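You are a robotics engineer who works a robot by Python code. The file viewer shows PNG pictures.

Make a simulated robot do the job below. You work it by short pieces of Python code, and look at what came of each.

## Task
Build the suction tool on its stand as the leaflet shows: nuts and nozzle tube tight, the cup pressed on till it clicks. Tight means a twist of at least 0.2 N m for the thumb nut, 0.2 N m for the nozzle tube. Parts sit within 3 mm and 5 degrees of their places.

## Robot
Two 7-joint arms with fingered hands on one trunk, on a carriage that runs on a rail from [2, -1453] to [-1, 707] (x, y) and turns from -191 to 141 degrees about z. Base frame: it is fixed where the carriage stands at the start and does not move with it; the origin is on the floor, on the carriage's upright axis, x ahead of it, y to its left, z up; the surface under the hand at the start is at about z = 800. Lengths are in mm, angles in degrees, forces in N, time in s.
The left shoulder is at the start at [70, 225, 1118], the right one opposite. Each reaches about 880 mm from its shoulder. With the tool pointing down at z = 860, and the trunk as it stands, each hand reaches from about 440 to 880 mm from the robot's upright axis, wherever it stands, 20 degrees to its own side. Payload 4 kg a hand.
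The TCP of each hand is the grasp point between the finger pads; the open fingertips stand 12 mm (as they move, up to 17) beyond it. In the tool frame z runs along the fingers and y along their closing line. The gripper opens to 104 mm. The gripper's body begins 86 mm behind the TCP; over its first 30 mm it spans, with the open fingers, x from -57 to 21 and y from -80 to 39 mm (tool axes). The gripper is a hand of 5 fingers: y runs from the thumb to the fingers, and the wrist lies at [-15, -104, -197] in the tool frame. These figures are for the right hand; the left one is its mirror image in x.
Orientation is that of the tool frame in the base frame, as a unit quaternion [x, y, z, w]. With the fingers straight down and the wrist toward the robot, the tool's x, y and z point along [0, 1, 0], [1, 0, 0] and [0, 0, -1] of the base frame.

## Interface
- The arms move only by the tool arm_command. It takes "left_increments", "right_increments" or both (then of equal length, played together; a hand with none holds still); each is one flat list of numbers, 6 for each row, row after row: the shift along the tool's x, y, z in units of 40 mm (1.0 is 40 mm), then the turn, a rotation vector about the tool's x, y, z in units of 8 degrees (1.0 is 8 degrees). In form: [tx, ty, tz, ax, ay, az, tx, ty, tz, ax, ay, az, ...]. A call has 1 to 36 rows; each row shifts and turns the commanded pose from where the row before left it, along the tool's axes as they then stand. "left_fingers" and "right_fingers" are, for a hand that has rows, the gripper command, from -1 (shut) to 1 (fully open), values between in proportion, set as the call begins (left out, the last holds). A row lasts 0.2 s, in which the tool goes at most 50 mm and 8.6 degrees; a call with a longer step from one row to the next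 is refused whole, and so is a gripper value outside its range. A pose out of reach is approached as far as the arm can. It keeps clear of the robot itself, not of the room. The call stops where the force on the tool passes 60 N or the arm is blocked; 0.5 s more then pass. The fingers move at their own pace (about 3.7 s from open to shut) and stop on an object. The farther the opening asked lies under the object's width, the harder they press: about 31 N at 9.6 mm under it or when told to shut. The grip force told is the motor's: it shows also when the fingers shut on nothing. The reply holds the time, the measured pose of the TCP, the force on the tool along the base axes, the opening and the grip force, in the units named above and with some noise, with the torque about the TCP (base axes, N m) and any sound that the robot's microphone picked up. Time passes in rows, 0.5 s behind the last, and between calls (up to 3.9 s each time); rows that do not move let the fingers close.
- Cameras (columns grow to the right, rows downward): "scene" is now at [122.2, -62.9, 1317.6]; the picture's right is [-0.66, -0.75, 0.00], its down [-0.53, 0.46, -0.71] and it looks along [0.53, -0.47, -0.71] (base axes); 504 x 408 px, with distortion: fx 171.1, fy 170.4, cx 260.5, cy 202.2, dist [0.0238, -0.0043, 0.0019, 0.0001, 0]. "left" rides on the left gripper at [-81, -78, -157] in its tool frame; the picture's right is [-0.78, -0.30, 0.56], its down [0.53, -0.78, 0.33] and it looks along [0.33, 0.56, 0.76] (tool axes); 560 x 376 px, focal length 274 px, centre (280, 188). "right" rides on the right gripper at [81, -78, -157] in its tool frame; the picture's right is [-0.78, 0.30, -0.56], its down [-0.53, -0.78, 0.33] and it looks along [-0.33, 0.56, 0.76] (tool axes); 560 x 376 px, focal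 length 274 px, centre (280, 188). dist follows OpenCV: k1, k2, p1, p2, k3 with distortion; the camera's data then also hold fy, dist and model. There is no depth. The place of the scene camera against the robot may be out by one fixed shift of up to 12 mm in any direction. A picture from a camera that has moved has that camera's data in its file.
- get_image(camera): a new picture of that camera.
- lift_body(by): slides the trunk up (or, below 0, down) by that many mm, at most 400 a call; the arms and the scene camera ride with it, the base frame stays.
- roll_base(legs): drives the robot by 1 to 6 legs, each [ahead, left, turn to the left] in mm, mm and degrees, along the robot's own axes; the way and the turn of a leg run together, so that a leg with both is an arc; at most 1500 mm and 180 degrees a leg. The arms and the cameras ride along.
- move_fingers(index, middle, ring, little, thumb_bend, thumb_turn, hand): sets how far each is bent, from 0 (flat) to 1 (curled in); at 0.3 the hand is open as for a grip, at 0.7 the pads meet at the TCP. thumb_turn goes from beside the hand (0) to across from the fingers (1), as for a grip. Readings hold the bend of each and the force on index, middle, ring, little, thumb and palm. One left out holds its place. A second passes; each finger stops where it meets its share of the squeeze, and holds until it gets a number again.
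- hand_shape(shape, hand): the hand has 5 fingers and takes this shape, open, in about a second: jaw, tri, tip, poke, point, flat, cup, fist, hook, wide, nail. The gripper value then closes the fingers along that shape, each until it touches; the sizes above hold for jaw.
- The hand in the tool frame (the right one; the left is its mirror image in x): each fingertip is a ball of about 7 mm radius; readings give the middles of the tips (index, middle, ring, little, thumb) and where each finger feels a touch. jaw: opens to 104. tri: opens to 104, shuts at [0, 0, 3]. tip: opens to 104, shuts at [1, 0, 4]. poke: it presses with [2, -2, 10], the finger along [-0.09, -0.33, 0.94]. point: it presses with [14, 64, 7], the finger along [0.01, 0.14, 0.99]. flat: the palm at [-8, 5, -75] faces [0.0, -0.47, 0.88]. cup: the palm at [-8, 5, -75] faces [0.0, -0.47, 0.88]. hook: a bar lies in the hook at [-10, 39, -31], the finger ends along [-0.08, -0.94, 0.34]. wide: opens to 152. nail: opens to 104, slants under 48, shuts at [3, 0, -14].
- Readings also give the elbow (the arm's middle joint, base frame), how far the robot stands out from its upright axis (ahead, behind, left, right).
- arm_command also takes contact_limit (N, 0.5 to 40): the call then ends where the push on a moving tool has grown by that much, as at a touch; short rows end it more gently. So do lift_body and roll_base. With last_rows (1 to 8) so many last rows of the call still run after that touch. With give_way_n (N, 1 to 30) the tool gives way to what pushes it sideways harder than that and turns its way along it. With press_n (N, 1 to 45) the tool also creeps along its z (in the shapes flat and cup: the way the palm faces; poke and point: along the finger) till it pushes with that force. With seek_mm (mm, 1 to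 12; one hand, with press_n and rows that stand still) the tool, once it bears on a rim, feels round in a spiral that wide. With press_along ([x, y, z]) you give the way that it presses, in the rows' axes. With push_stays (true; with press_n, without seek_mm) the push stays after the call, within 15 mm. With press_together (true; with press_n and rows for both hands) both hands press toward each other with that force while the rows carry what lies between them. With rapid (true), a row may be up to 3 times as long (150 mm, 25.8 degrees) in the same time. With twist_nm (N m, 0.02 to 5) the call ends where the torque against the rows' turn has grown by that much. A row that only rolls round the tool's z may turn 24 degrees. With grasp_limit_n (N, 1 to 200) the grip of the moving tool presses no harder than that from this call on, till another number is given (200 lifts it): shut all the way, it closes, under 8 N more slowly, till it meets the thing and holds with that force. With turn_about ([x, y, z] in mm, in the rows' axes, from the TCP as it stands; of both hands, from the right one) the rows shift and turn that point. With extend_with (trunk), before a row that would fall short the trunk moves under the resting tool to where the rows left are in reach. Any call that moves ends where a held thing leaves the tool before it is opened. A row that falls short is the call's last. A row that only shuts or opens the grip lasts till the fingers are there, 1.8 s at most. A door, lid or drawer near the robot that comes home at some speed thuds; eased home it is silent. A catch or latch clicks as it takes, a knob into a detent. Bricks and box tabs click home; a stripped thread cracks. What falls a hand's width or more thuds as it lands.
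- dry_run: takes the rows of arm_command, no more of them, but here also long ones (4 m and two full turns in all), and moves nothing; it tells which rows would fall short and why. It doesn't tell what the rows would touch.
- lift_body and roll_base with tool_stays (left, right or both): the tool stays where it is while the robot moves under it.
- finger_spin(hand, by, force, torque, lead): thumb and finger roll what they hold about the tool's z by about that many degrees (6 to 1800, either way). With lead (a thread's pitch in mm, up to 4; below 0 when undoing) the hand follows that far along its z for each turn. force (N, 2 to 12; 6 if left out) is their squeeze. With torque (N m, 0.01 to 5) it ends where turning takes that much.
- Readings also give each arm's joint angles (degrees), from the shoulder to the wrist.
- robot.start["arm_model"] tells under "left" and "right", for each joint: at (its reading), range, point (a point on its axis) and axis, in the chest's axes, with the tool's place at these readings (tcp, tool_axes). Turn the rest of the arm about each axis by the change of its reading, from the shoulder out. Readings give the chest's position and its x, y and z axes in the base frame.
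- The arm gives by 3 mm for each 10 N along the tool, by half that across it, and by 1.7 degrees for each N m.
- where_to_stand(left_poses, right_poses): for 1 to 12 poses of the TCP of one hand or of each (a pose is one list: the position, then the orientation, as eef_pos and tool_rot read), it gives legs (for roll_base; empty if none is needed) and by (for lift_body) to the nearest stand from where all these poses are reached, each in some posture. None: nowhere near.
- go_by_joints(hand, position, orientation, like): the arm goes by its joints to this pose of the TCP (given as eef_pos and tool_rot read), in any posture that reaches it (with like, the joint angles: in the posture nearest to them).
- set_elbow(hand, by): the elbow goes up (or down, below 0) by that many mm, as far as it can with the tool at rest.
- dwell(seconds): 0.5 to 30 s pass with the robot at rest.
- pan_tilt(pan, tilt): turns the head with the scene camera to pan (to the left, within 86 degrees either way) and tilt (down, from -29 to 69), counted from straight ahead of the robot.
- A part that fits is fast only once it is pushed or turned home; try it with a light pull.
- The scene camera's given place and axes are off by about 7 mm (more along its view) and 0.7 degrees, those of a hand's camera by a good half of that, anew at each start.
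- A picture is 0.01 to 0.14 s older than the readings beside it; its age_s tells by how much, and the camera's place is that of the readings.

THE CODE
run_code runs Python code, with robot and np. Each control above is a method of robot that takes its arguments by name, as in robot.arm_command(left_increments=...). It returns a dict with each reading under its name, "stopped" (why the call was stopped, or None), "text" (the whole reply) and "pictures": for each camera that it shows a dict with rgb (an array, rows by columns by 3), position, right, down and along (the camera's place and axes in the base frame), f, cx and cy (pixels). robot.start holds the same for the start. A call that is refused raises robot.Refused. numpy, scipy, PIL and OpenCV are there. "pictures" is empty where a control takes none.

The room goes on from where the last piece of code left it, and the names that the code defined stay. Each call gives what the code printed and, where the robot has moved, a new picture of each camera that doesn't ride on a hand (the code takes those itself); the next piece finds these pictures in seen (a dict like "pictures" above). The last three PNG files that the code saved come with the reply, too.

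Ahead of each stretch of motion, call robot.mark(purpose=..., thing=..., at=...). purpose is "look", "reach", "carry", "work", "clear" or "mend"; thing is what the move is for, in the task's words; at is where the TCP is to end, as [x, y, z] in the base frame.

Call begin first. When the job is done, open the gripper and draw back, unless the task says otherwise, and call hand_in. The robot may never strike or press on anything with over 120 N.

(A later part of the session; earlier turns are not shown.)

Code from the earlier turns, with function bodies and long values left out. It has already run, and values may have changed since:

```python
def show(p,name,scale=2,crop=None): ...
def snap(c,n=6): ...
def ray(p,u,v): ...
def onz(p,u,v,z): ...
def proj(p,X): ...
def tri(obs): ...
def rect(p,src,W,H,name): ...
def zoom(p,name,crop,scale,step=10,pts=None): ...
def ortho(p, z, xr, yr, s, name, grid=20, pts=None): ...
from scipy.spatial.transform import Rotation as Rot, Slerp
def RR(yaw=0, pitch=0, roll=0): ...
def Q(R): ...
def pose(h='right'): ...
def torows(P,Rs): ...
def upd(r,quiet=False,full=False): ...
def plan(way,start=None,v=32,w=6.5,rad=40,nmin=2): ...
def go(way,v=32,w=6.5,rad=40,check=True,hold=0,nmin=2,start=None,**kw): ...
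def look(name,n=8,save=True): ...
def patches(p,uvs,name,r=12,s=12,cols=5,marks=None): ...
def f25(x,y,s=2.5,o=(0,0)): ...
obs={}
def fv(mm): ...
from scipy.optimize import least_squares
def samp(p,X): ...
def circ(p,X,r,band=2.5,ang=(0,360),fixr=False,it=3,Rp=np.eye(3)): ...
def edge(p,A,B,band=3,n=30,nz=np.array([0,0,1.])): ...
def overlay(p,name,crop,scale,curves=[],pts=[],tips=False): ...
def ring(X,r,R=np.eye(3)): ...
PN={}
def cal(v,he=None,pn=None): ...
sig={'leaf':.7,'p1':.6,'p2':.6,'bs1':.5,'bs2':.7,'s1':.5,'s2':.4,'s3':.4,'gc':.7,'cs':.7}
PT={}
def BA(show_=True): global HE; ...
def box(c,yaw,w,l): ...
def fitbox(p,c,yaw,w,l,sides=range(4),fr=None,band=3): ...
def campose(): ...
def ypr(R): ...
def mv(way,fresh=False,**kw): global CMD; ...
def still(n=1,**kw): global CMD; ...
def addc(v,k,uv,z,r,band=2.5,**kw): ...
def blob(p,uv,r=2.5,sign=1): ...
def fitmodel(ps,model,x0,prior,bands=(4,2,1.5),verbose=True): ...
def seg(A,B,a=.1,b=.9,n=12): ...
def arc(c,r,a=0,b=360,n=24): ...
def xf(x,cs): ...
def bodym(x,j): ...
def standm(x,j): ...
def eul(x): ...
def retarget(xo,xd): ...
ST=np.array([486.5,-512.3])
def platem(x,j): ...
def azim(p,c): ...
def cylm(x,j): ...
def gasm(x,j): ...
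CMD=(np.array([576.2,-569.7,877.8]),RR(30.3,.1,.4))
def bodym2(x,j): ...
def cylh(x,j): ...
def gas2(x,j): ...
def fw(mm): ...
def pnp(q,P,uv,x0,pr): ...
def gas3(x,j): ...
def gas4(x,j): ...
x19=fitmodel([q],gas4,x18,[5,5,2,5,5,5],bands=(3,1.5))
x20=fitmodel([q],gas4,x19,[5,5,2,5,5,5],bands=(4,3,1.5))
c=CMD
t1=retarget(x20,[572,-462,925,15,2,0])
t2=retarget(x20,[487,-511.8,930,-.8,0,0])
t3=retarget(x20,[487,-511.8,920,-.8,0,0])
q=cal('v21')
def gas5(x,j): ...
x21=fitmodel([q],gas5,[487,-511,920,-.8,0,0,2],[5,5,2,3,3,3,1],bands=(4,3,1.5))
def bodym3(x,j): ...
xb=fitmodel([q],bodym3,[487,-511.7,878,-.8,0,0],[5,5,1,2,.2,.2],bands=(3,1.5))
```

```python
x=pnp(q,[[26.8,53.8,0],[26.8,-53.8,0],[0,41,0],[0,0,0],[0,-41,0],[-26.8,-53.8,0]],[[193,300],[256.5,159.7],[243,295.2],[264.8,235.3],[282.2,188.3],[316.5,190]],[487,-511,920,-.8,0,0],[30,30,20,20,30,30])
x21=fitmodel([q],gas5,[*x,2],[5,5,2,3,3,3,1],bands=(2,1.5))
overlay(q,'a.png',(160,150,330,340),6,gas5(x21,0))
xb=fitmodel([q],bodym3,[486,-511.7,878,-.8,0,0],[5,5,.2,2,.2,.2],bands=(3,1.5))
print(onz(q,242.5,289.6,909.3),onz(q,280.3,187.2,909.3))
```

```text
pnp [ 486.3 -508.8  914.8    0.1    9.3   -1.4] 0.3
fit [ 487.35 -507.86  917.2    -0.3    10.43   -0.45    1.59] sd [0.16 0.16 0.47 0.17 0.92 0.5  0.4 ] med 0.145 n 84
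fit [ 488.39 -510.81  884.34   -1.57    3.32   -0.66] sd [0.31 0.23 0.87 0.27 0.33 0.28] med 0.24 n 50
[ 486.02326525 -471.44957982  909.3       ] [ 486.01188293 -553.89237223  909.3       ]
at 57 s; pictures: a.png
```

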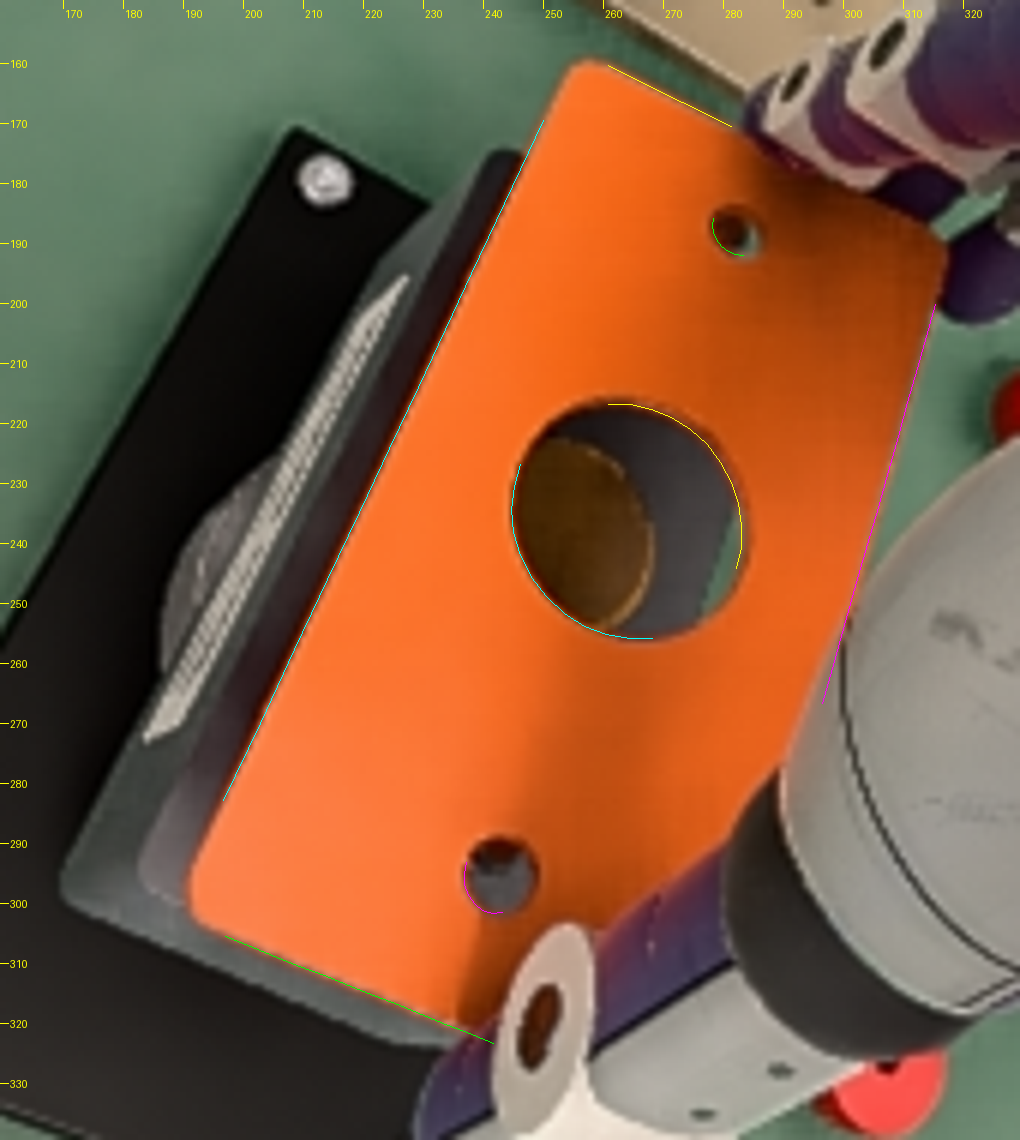

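```python
xo=x21[:6].copy();xo[4]=9
t=retarget(xo,[485.7,-512.5,914.5,-.5,0,0]);print(t[0],ypr(t[1]))
mv([t],v=6,w=4)
p=look('v22',save=False)
obs['v22']={}
q=cal('v22')
for k,r in dict(l2=5,l3=2.3,l4=5,l5=4.5,l6=2).items():
    uv=proj(q,PT[k])[0]
    if 12<uv[0]<545 and 12<uv[1]<364: obs['v22'][k]=blob(q,uv,r)
q=cal('v22');x22=fitmodel([q],gas5,[485.7,-512.5,914.5,-.5,0,0,2],[5,5,2,3,3,3,1],bands=(3,2,1.5))
xb=fitmodel([q],bodym3,[485.6,-512.2,878.5,-.7,0,0],[5,5,1,2,.2,.2],bands=(2.5,1.5))
overlay(q,'a.png',(160,150,330,340),6,gas5(x22,0)+bodym3(xb,0)+xf(xb,[ring([0,s*41,31.3],3) for s in(-1,1)]));print(q['tcp'])
overlay(q,'b.png',(225,175,300,310),9)
```

```text
[ 477.44247504 -513.74914464  914.19626337] [-90.89  -1.5   12.42]
time_s: 57.9 | eef_pos: [478.1, -513.5, 913.5] | ft_force: [1.5, 1.7, 0.7] | wrist_torque: [0.06, -0.04, -0.05] | opening: 103.3 | grip_force: 6.0 | bend: [0.33, 0.29, 0.35, 0.35, 0.33, 0.97] | finger forces: [1.1, 4.1, 0.1, 0.0, 5.4, 0.0] | fingertips: [[5.9, 53.8, 4.4], [-10.9, 60.3, 3.7], [-27.1, 53.6, -0.9], [-43.0, 53.0, -16.6], [0.9, -59.7, 1.5]] | touch: [[2.6, 54.2, 9.4], [-9.9, 55.8, 3.1], -, -, [-1.3, -55.1, 3.8]] | joint angles: [8.0, 43.7, 2.4, 107.9, 8.8, -105.0, 94.0] | right joints allow a turn about the tool's z of: [70.0, -90.0] | yaw,pitch,roll [-90.84  -1.82  12.62] | stopped None
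   rows 5 err [ 0.7  0.2 -0.7]
fit [ 487.15 -511.97  914.71   -0.63    5.11   -0.58    8.91] sd [0.22 0.17 0.64 0.19 1.11 0.67 0.75] med 0.275 n 70
fit [ 484.97 -512.36  877.39   -0.53   -0.9     1.02] sd [0.13 0.25 1.04 0.18 0.3  0.3 ] med 0.145 n 53
[ 478.1 -513.5  913.5]
at 58 s; pictures: scene, a.png, b.png
```

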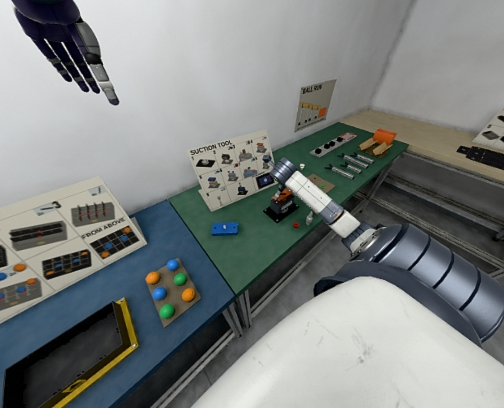

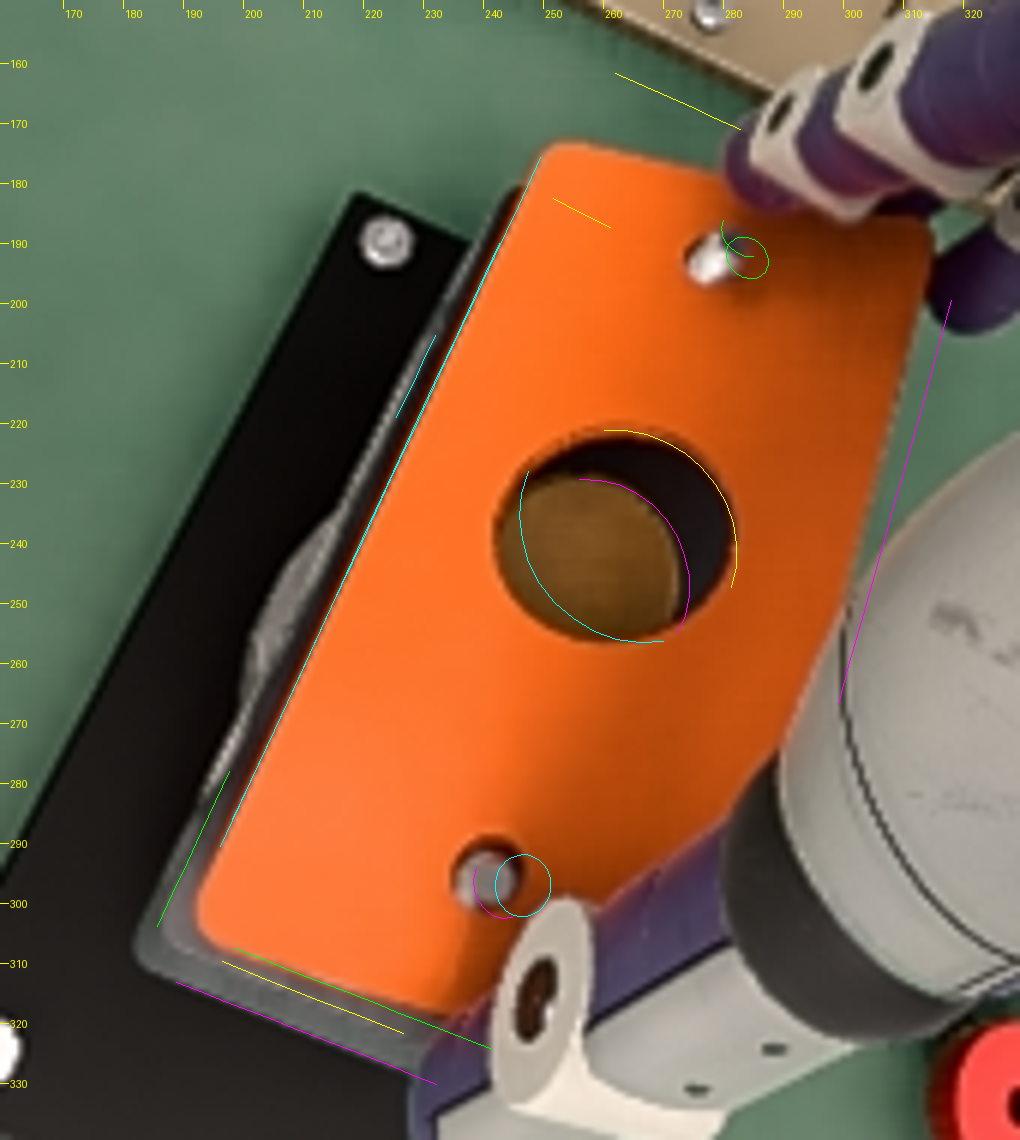

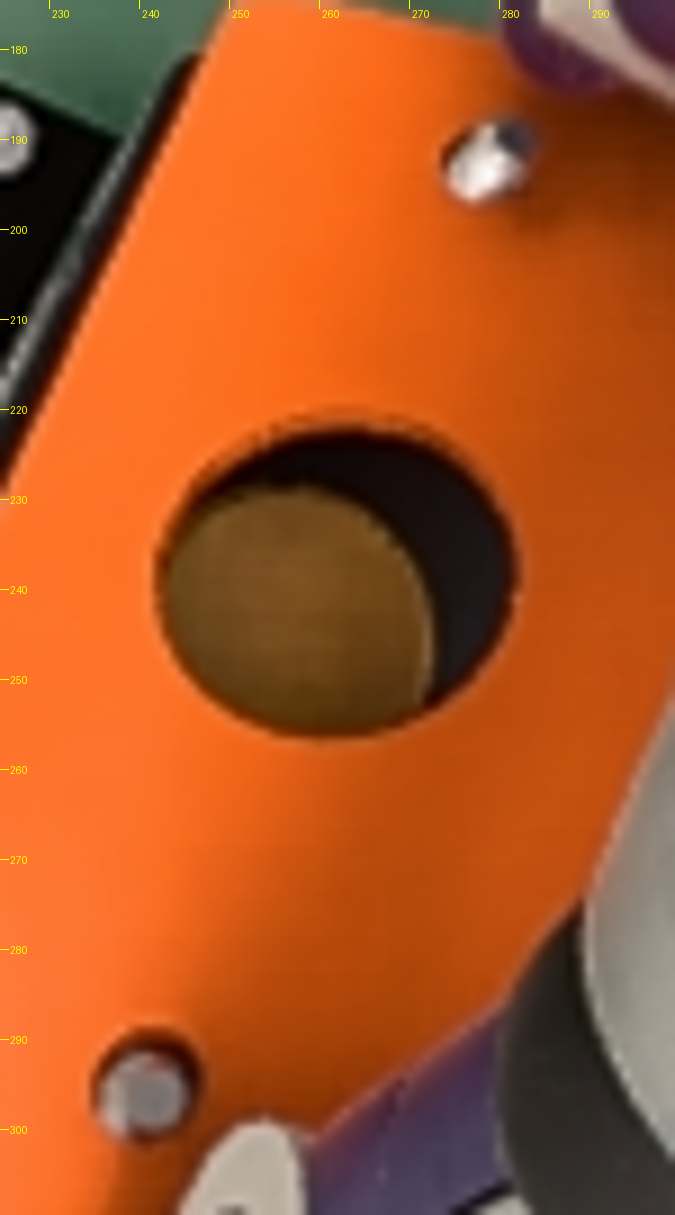

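```python
x=pnp(q,[[26.8,53.8,0],[26.8,-53.8,0],[0,41,0],[0,0,0],[0,-41,0],[-26.8,-53.8,0]],[[193.5,305],[251.5,173.5],[240.8,295],[261.8,238.5],[278,192.5],[314,187]],[487,-511,910,-.8,10,0],[30,30,20,20,30,30])
x22=fitmodel([q],gas5,[*x,2],[5,5,2,3,3,3,.3],bands=(2,1.5))
print(xf(x22,[np.array([[0,41,0],[0,-41,0]])]),onz(q,240.7,295.8,909.3),onz(q,281.5,190,909.3))
overlay(q,'a.png',(160,150,330,340),6,gas5(x22,0)+[ring([486,y,909.3],2.5) for y in (-471.4,-553.6)])
```

```text
pnp [ 488.  -512.7  905.7    1.    24.5    2.4] 0.8
fit [ 488.38 -512.37  907.18    0.6    22.17    4.16    1.48] sd [0.17 0.13 0.54 0.21 0.91 0.48 0.44] med 0.18 n 87
[array([[ 489.07091707, -471.46621623,  909.93309568],
       [ 487.69164171, -553.26964822,  904.42890507]])] [ 488.68947643 -471.32121474  909.3       ] [ 487.00369827 -554.08049044  909.3       ]
at 58 s; pictures: a.png
```

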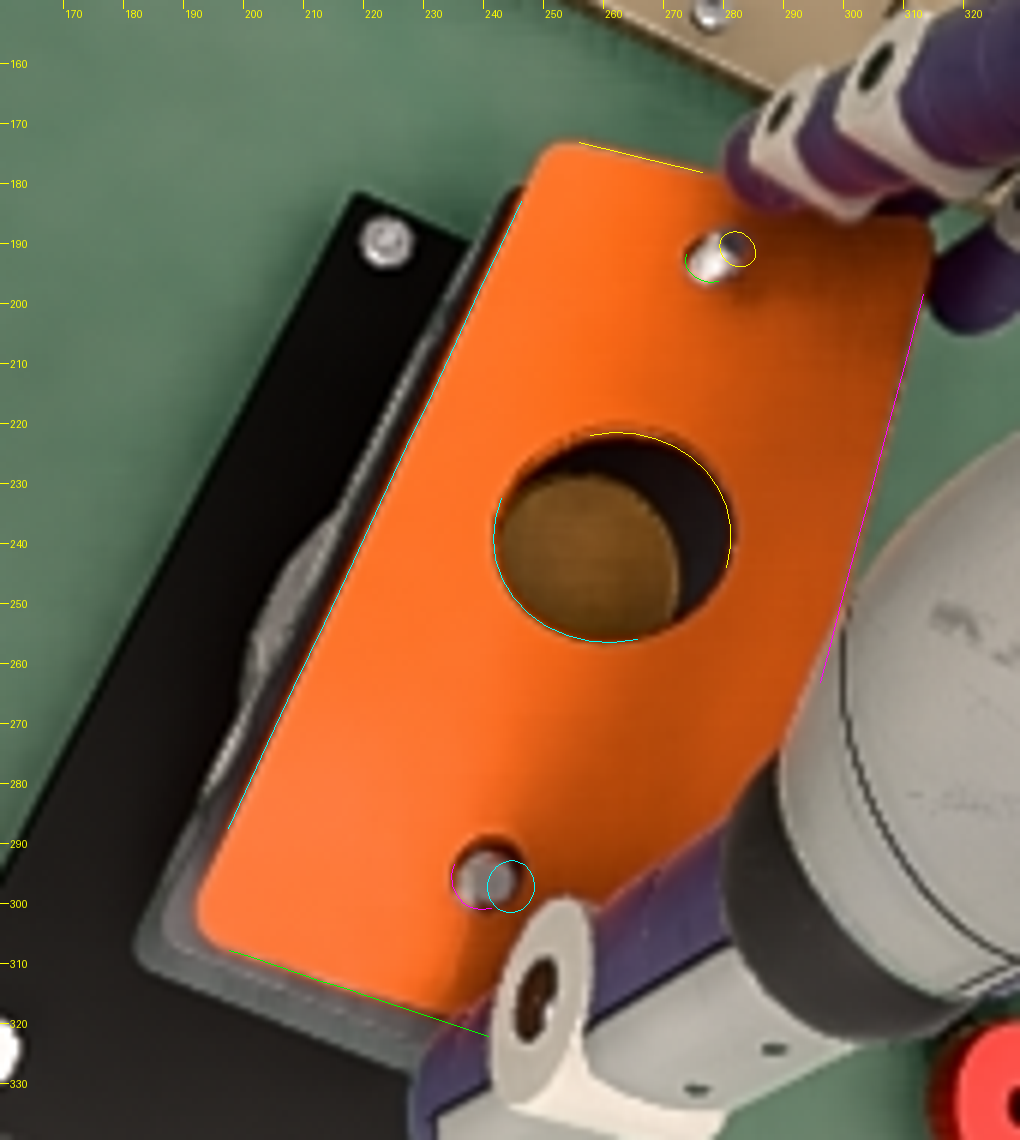

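```python
c=CMD
mv([(c[0]+[0,0,-14],c[1])],v=3,contact_limit=3.5)
p=look('v23',save=False);overlay(cal('v23'),'a.png',(160,150,330,340),6)
```

```text
time_s: 59.4 | eef_pos: [476.7, -514.0, 902.2] | ft_force: [0.3, -0.5, 0.1] | wrist_torque: [-0.01, -0.01, 0.0] | opening: 96.3 | grip_force: 0.1 | bend: [0.32, 0.32, 0.33, 0.33, 0.32, 0.98] | finger forces: [0.4, 0.4, 0.0, 0.0, 0.1, 0.1] | fingertips: [[5.6, 57.0, 3.5], [-10.2, 56.3, 3.9], [-27.4, 56.3, 0.1], [-42.3, 54.7, -17.7], [0.5, -57.3, 3.4]] | touch: [[4.5, 50.6, 5.4], [-9.0, 51.0, 1.3], -, -, -] | joint angles: [7.1, 43.1, 2.0, 106.7, 8.0, -103.3, 94.4] | right joints allow a turn about the tool's z of: [20.0, -90.0] | stopped in row 6 (right hand): the held thing left the tool; the commanded pose is now the measured one | yaw,pitch,roll [-90.95  -1.83  12.5 ] | stopped stopped in row 6 (right hand): the held thing left the tool; the commanded pose is now the measured one
   rows 7 err [-0.7 -0.3  2. ]
at 59 s; pictures: scene, a.png
```

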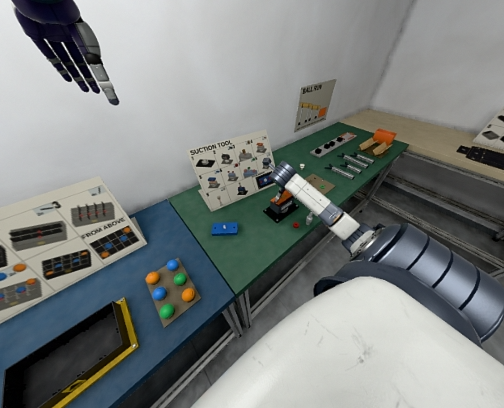

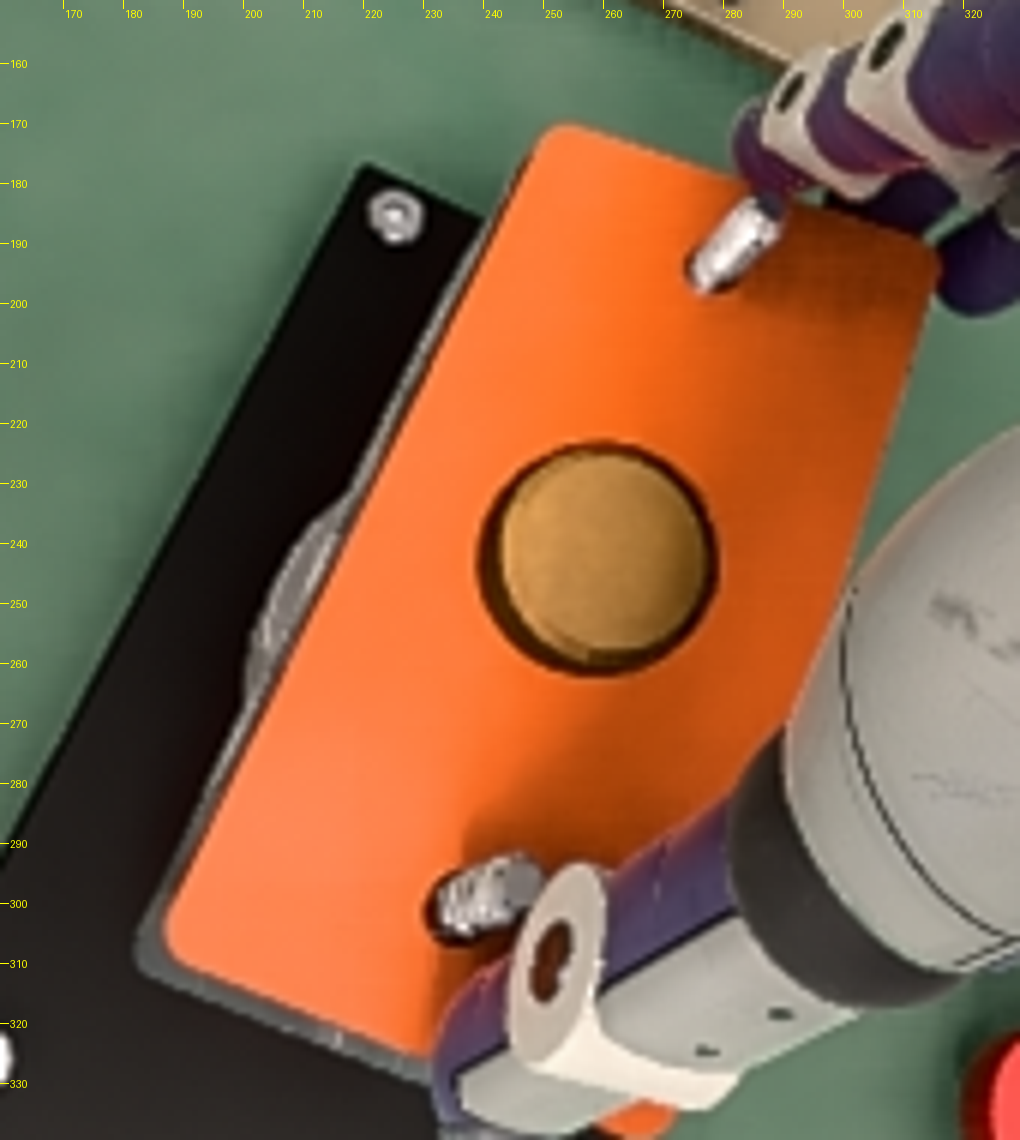

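```python
robot.mark(purpose='clear',thing='gasket',at=[477,-514,902])
still(1,right_fingers=fw(122))
p=look('v24',save=False);q=cal('v24')
overlay(q,'a.png',(160,150,330,340),6,[box([487.5,-512.3,880],-.5,56,110)])
```

```text
time_s: 60.2 | eef_pos: [476.8, -513.9, 902.2] | ft_force: [-0.7, -0.1, -1.0] | mean force: [-0.12, -0.17, 0.05] | wrist_torque: [0.0, -0.04, -0.01] | opening: 117.8 | grip_force: 0.1 | bend: [0.24, 0.25, 0.24, 0.19, 0.0, 0.98] | finger forces: [0.1, 0.0, 0.1, 0.0, 0.1, 0.0] | fingertips: [[5.8, 65.4, -0.8], [-11.4, 67.9, -0.7], [-26.8, 69.6, -4.7], [-43.1, 65.1, -25.4], [-0.3, -68.2, -3.8]] | joint angles: [7.1, 43.1, 2.1, 106.8, 8.0, -103.3, 94.4] | right joints allow a turn about the tool's z of: [20.0, -90.0] | yaw,pitch,roll [-90.95  -1.83  12.61] | stopped None
at 60 s; pictures: scene, a.png
```

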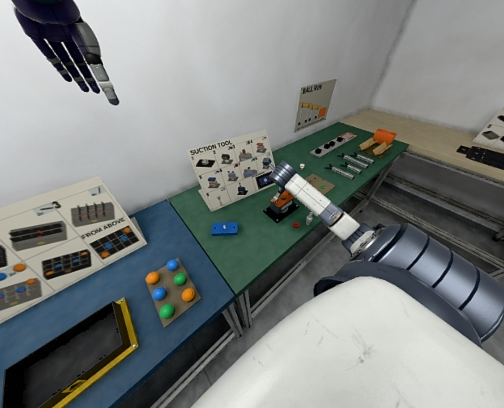

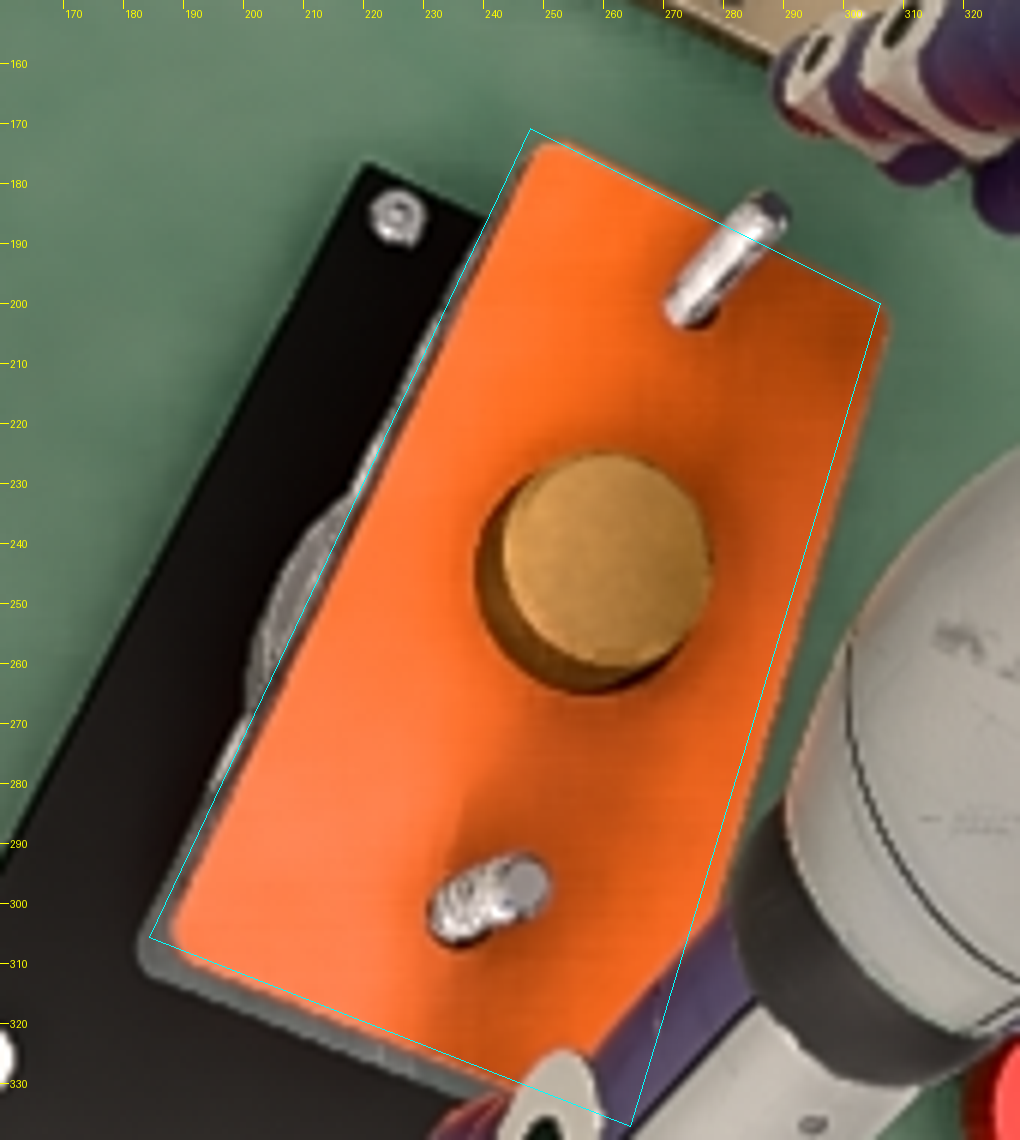

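```python
x24=fitmodel([q],gas4,[486.3,-512,881,-.5,0,0],[5,5,5,3,5,5],bands=(3,2,1.5))
cc=(PT['ch1']+PT['ch2'])/2;d=PT['ch1']-PT['ch2'];cy=np.degrees(np.arctan2(d[1],d[0]))-90;print(cc,cy)
robot.mark(purpose='reach',thing='blue cover',at=[float(cc[0]),float(cc[1]),815])
mv([([478,-512,945],RR(-88,0,6)),([545,-290,925],RR(-45)),([cc[0],cc[1],865],RR(cy))],v=34,right_fingers=fw(80))
p=look('v25')
```

```text
fit [ 485.91 -511.32  881.41   -0.75    0.72   -0.65] sd [0.12 0.13 0.6  0.17 0.83 0.53] med 0.185 n 79
[ 562.04159621 -231.04246745  819.85501658] -38.556930834997246
time_s: 63.3 | eef_pos: [563.2, -231.5, 863.1] | ft_force: [0.2, -0.5, 1.3] | wrist_torque: [-0.03, -0.01, -0.01] | opening: 81.5 | grip_force: 0.1 | bend: [0.39, 0.39, 0.39, 0.39, 0.38, 0.99] | finger forces: [0.1, 0.0, 0.1, 0.0, 0.0, 0.0] | fingertips: [[5.5, 46.9, 3.7], [-11.6, 46.9, 4.0], [-26.7, 48.0, 0.1], [-43.0, 47.6, -14.6], [0.6, -48.1, 3.0]] | joint angles: [28.8, 27.4, -37.0, 102.8, 3.5, -98.6, 70.8] | right joints allow a turn about the tool's z of: [30.0, -240.0] | yaw,pitch,roll [-38.82  -0.2   -0.16] | stopped None
   rows 13 err [ 1.2 -0.5 -1.9]
at 63 s; pictures: scene, v.png
```

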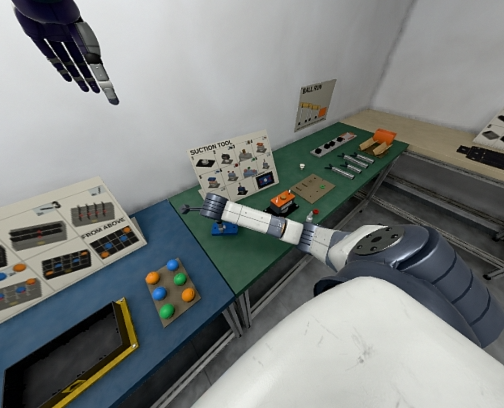

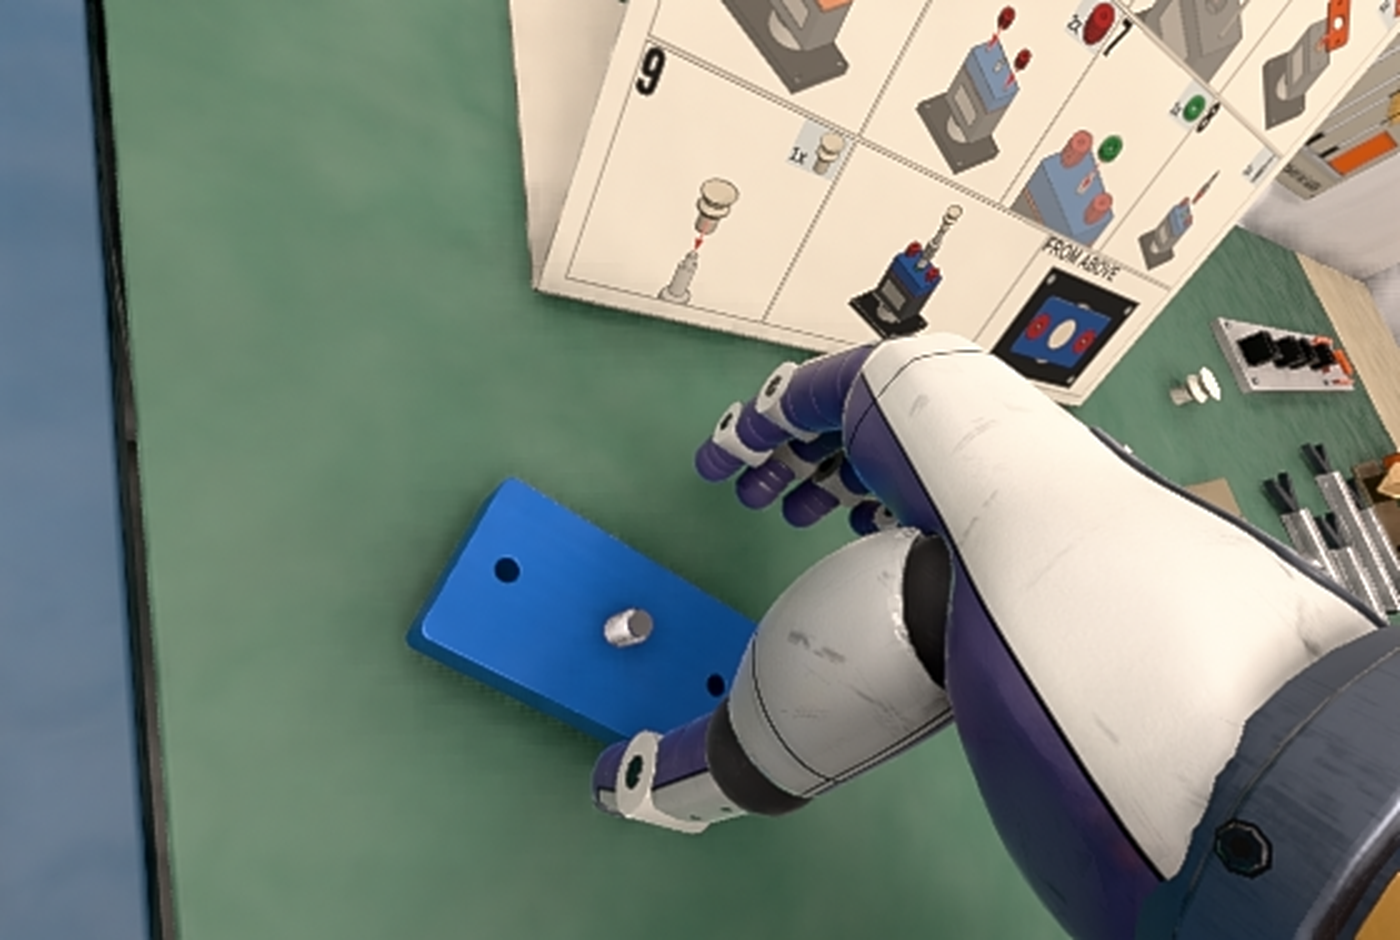

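```python
addc('v25','ch1',f25(507,570),820,3.7);addc('v25','ch2',f25(716,685),820,3.7);obs['v25'].update(cs=f25(639.5,623.5),leaf=f25(537,291),l3=f25(1039,326),l6=f25(1084,342))
obs['v0'].pop('leaf');obs['v0b'].pop('leaf');obs['v1'].pop('leaf')
BA(False);print(PN['v25'].round(2),[(k,PT[k].round(1)) for k in ['ch1','ch2','cs']])
q=cal('v25')
def covm(x,j):
    T=box([0,0,0],0,56,110);B=box([0,0,-x[6]],0,56,110)
    return xf(x,[seg(T[0],T[1],.05,.6),seg(B[3],B[4],.1,.8),seg(B[3],B[2],.05,.55),arc([0,41,0],3.7)]+([arc([0,-41,0],3.7)] if both else []))
both=True;cc=(PT['ch1']+PT['ch2'])/2
xc=fitmodel([q],covm,[*cc,cy,0,0,19],[3,3,.5,2,.2,.2,2],bands=(3,1.5));print(q['tcp'],CMD[0])
off=CMD[0]-q['tcp']
P=np.r_[xc[:2],814.5]+off+eul(xc)@[0,2,0]
mv([(P,RR(xc[3]+.2,.2,.15))],v=18,right_fingers=fw(70))
still(1,right_fingers=fw(44),grasp_limit_n=18)
p=look('v26')
```

```text
v25 ch1 [ 588.  -198.9  820. ] 3.85 0.12
v25 ch2 [ 536.6 -263.1  820. ] 3.7 0.01
HE [-1.21  1.5   0.86 -0.13  0.2   0.19] [0.41 0.44 0.93 0.06 0.06 0.06] cost 64.8
[-0.11 -0.15 -0.3   0.04  0.01 -0.03] [('ch1', array([ 587.9, -199.4,  820.8])), ('ch2', array([ 536.8, -263.3,  820.9])), ('cs', array([ 562.5, -230.9,  835.8]))]
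fit [ 562.35 -231.29  821.    -38.69   -0.03   -0.     19.37] sd [0.09 0.2  0.35 0.13 0.2  0.18 0.77] med 0.09 n 91
[ 563.09402209 -231.64965842  862.79604202] [ 562.04159621 -231.04246745  865.        ]
time_s: 64.8 | eef_pos: [564.6, -231.0, 815.3] | ft_force: [-1.5, 0.0, 0.5] | wrist_torque: [-0.02, 0.0, 0.03] | opening: 72.1 | grip_force: 0.1 | bend: [0.43, 0.43, 0.43, 0.43, 0.42, 0.99] | finger forces: [0.1, 0.0, 0.0, 0.0, 0.0, 0.1] | fingertips: [[5.8, 42.3, 4.1], [-11.7, 42.0, 4.6], [-26.9, 43.6, -0.4], [-42.8, 44.0, -13.0], [0.3, -42.8, 2.7]] | joint angles: [25.6, 26.3, -38.3, 97.6, 0.7, -91.8, 72.8] | right joints allow a turn about the tool's z of: [70.0, -230.0] | yaw,pitch,roll [-38.92  -0.31  -0.11] | stopped None
   rows 5 err [ 2.1 -1.9 -1.4]
time_s: 66.1 | eef_pos: [564.8, -231.5, 815.4] | ft_force: [0.3, -0.8, 0.4] | mean force: [0.07, 0.05, -0.24] | wrist_torque: [-0.05, -0.08, 0.03] | opening: 47.1 | grip_force: 14.8 | bend: [0.52, 0.51, 0.52, 0.57, 0.51, 1.0] | finger forces: [9.7, 5.9, 2.2, 0.0, 17.2, 0.1] | fingertips: [[5.8, 30.5, 4.7], [-11.1, 30.8, 3.9], [-27.9, 30.3, -0.5], [-43.0, 26.1, -11.9], [0.4, -34.8, 2.9]] | touch: [[5.4, 26.0, 4.3], [-11.1, 26.5, 4.1], [-27.6, 25.1, -1.2], -, [0.1, -29.3, 2.9]] | joint angles: [25.6, 26.3, -38.3, 97.7, 0.6, -91.8, 72.9] | right joints allow a turn about the tool's z of: [70.0, -230.0] | yaw,pitch,roll [-38.92  -0.1   -0.21] | stopped None
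at 66 s; pictures: scene, v.png
```

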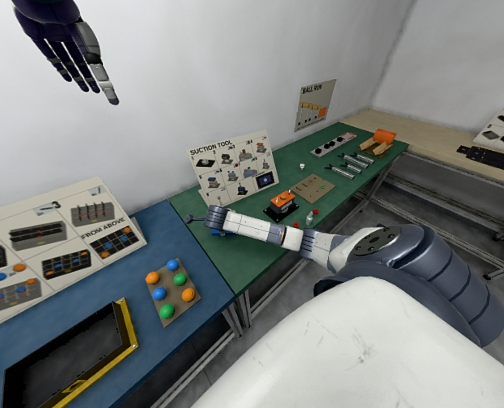

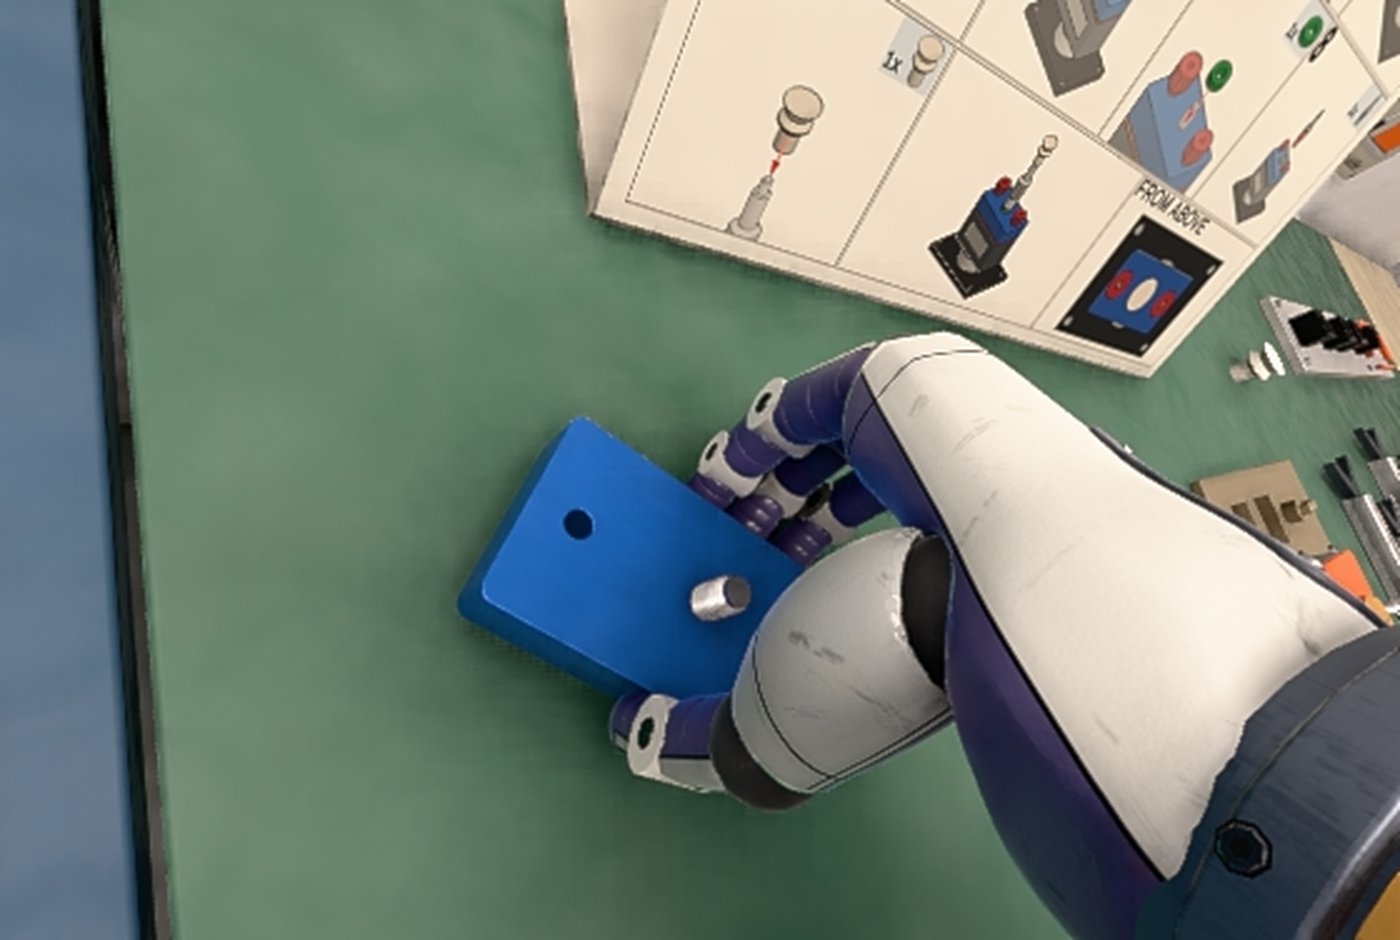

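```python
def resync():
    global CMD
    a,Ra=pose();b,Rb=campose();CMD=((a+b)/2,Rot.from_matrix(np.array([Ra,Rb])).mean().as_matrix())
resync()
robot.mark(purpose='carry',thing='blue cover',at=[487,-510,895])
mv([([562,-236,880],RR(-37)),([510,-400,945],RR(-10)),([488,-510,942],RR(-.5)),([488,-510.5,932],RR(-.5))],v=30,rad=35)
p=look('v27')
```

```text
time_s: 69.5 | eef_pos: [488.2, -508.2, 930.2] | ft_force: [-1.1, 0.1, -2.4] | wrist_torque: [-0.01, 0.01, -0.03] | opening: 47.9 | grip_force: 12.3 | bend: [0.52, 0.52, 0.52, 0.57, 0.51, 1.0] | finger forces: [7.0, 3.8, 2.1, 0.1, 12.9, 0.0] | fingertips: [[5.8, 30.4, 4.0], [-11.1, 30.8, 3.9], [-27.9, 30.3, -0.5], [-43.0, 26.1, -11.9], [-0.2, -35.2, 2.9]] | touch: [[6.1, 26.0, 3.6], [-10.7, 27.1, 3.8], [-28.2, 26.1, 0.1], -, [0.2, -29.7, 3.4]] | joint angles: [-19.8, 76.9, 11.7, 102.3, 68.1, -47.5, 13.1] | right joints allow a turn about the tool's z of: [160.0, -170.0] | yaw,pitch,roll [-0.16  0.49  0.16] | stopped None
   rows 15 err [ 0.2  2.3 -1.8]
at 70 s; pictures: scene, v.png
```

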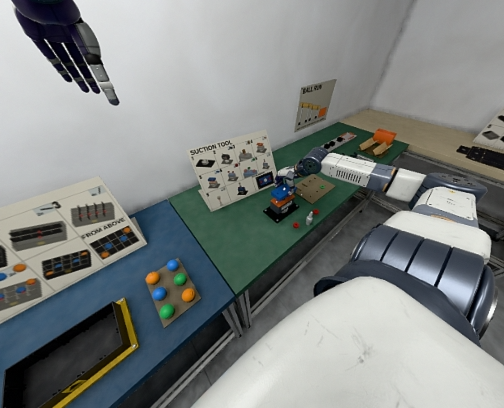

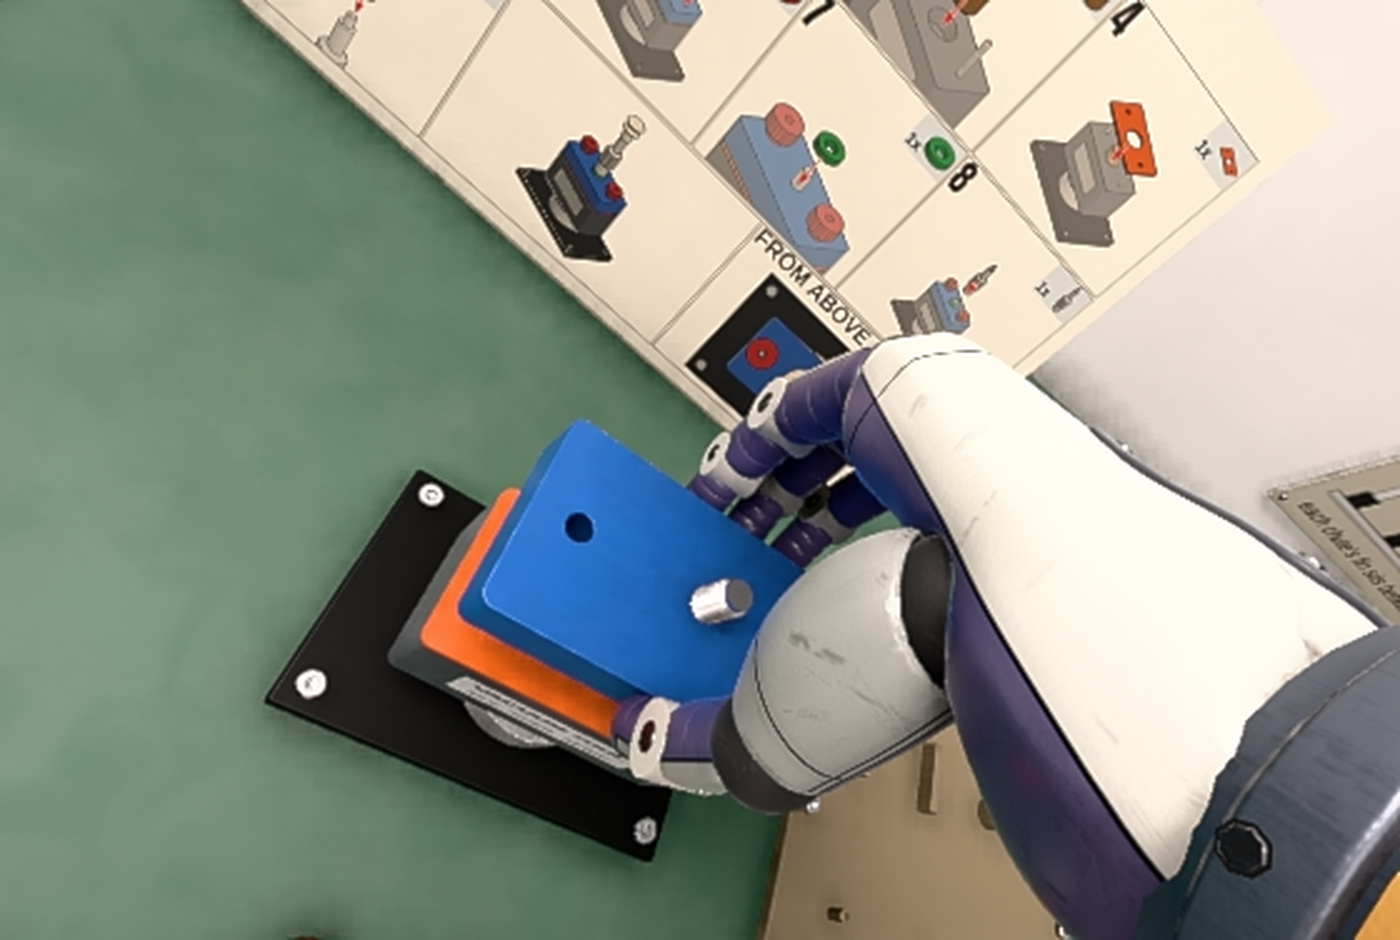

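```python
def auto_obs(v,keys):
    q=cal(v);obs.setdefault(v,{})
    for k in keys:
        uv=proj(q,PT[k])[0];dist=(PT[k]-q['position'])@q['along'];rmm=dict(l3=1.8,l6=1.8).get(k,4.2 if k[0]=='l' else 7)
        obs[v][k]=blob(q,uv,max(1.6,rmm*274/dist))
def locate(v):
    kk=[k for k in obs[v] if k in PT]
    def res(pn):
        q=cal(v,None,pn);return np.r_[((proj(q,np.array([PT[k] for k in kk]))-np.array([obs[v][k] for k in kk]))/.3).ravel(),pn/[.6,.6,.6,.1,.1,.1]]
    f=least_squares(res,np.zeros(6),loss='soft_l1');PN[v]=f.x;print('locate',f.x.round(2),np.abs(f.fun[:-6]).max().round(1)*.3);return cal(v)
auto_obs('v27',['l1','l2','l3']);obs['v27'].update(s1=f25(432,494),s3=f25(312.5,683),s4=f25(647,830))
q=locate('v27');both=False
xc=fitmodel([q],covm,[486.5,-510.5,q['tcp'][2]+5.6,0,0,0,19.4],[4,4,.6,2,2,2,.3],bands=(4,3,1.5))
def bodym4(x,j):
    T=box([0,0,3],0,56,110);B=box([0,0,-48],0,56,110)
    return xf(x,[seg(B[3],B[4],.1,.8),seg(B[3],B[2],.05,.25,8),seg(B[3],B[2],.72,.85,6)])
xb=fitmodel([q],bodym4,[486.3,-511.7,878,-.7,0,0],[5,5,.2,2,.05,.05],bands=(3,1.5))
def gas6(x,j):
    T=box([0,0,0],0,56,110)
    return xf(x,[seg(T[3],T[4],.1,.9),seg(T[3],T[2],.05,.6)])
xg6=fitmodel([q],gas6,[486.3,-511.7,878,-.7,0,0],[5,5,.2,2,.05,.05],bands=(3,1.5))
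overlay(q,'a.png',(140,155,340,330),6,covm(xc,0)+bodym4(xb,0)+gas6(xg6,0)+xf(xc,[ring([0,0,15],4.3)]));print(q['tcp'])
print(fitmodel([cal('v12')],bodym2,[*ST,877.9,-.6,0,0],[5,5,1,2,.2,.2]))
```

```text
locate [-0.12  0.03 -0.69 -0.01  0.02  0.01] 0.6
fit [ 485.06 -511.12  936.49   -0.79   -0.7     0.31   19.39] sd [0.32 0.17 0.61 0.31 0.63 0.49 0.3 ] med 0.18 n 67
fit [ 487.15 -511.89  878.      0.61   -0.     -0.  ] sd [0.16 0.2  0.2  0.22 0.05 0.05] med 0.165 n 30
fit [ 485.33 -511.72  878.     -0.91    0.      0.  ] sd [0.16 0.12 0.2  0.28 0.05 0.05] med 0.055 n 30
[ 488.07935716 -508.16924265  929.50834548]
fit [ 486.5  -511.96  878.73   -0.85    0.04    0.06] sd [0.17 0.13 0.51 0.14 0.14 0.15] med 0.07 n 71
[ 486.49704917 -511.96045376  878.73004001   -0.85004831    0.0369958     0.06350706]
at 70 s; pictures: a.png
```

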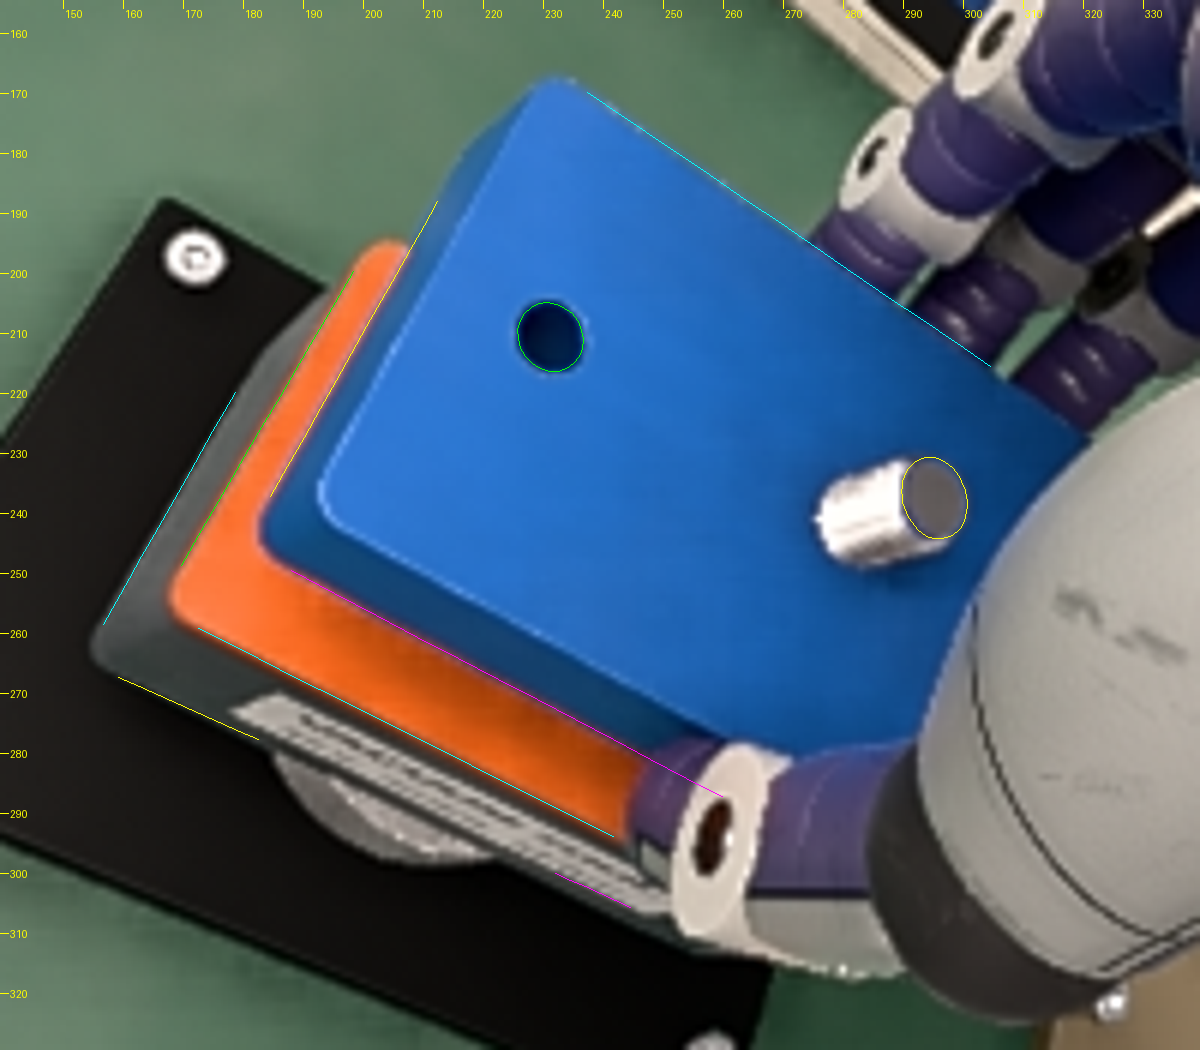

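```python
xo=xc[:6].copy();xo[4]=-.5;xo[5]=.2
t1=retarget(xo,[486.2,-511.9,932,-.8,0,0]);t2=retarget(xo,[486.2,-511.9,897,-.8,0,0])
mv([t1,t2],v=4,rad=1,contact_limit=6)
p=look('v28')
```

```text
time_s: 72.6 | eef_pos: [487.9, -511.6, 896.4] | ft_force: [0.1, 0.2, -0.7] | wrist_torque: [0.05, 0.0, 0.01] | opening: 47.9 | grip_force: 13.3 | bend: [0.52, 0.52, 0.52, 0.57, 0.5, 1.0] | finger forces: [6.3, 4.0, 2.0, 0.0, 12.3, 0.1] | fingertips: [[5.8, 30.4, 4.0], [-11.1, 30.8, 3.9], [-26.8, 31.3, 0.0], [-43.0, 26.1, -11.9], [0.7, -36.3, 3.0]] | touch: [[5.5, 25.9, 5.0], [-11.0, 25.3, 4.5], [-27.0, 26.5, -0.5], -, [-0.4, -30.3, 2.9]] | joint angles: [-12.8, 75.9, 0.7, 99.2, 66.3, -44.2, 13.0] | right joints allow a turn about the tool's z of: [160.0, -170.0] | stopped in row 12 (right hand): the force on the tool changed by as much as was asked; the commanded pose now lies on the row's line, as far along as the tool got | yaw,pitch,roll [-0.32 -0.24  0.08] | stopped stopped in row 12 (right hand): the force on the tool changed by as much as was asked; the commanded pose now lies on the row's line, as far along as the tool got
   rows 12 err [-1.2 -0.3  3.9]
at 73 s; pictures: scene, v.png
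```

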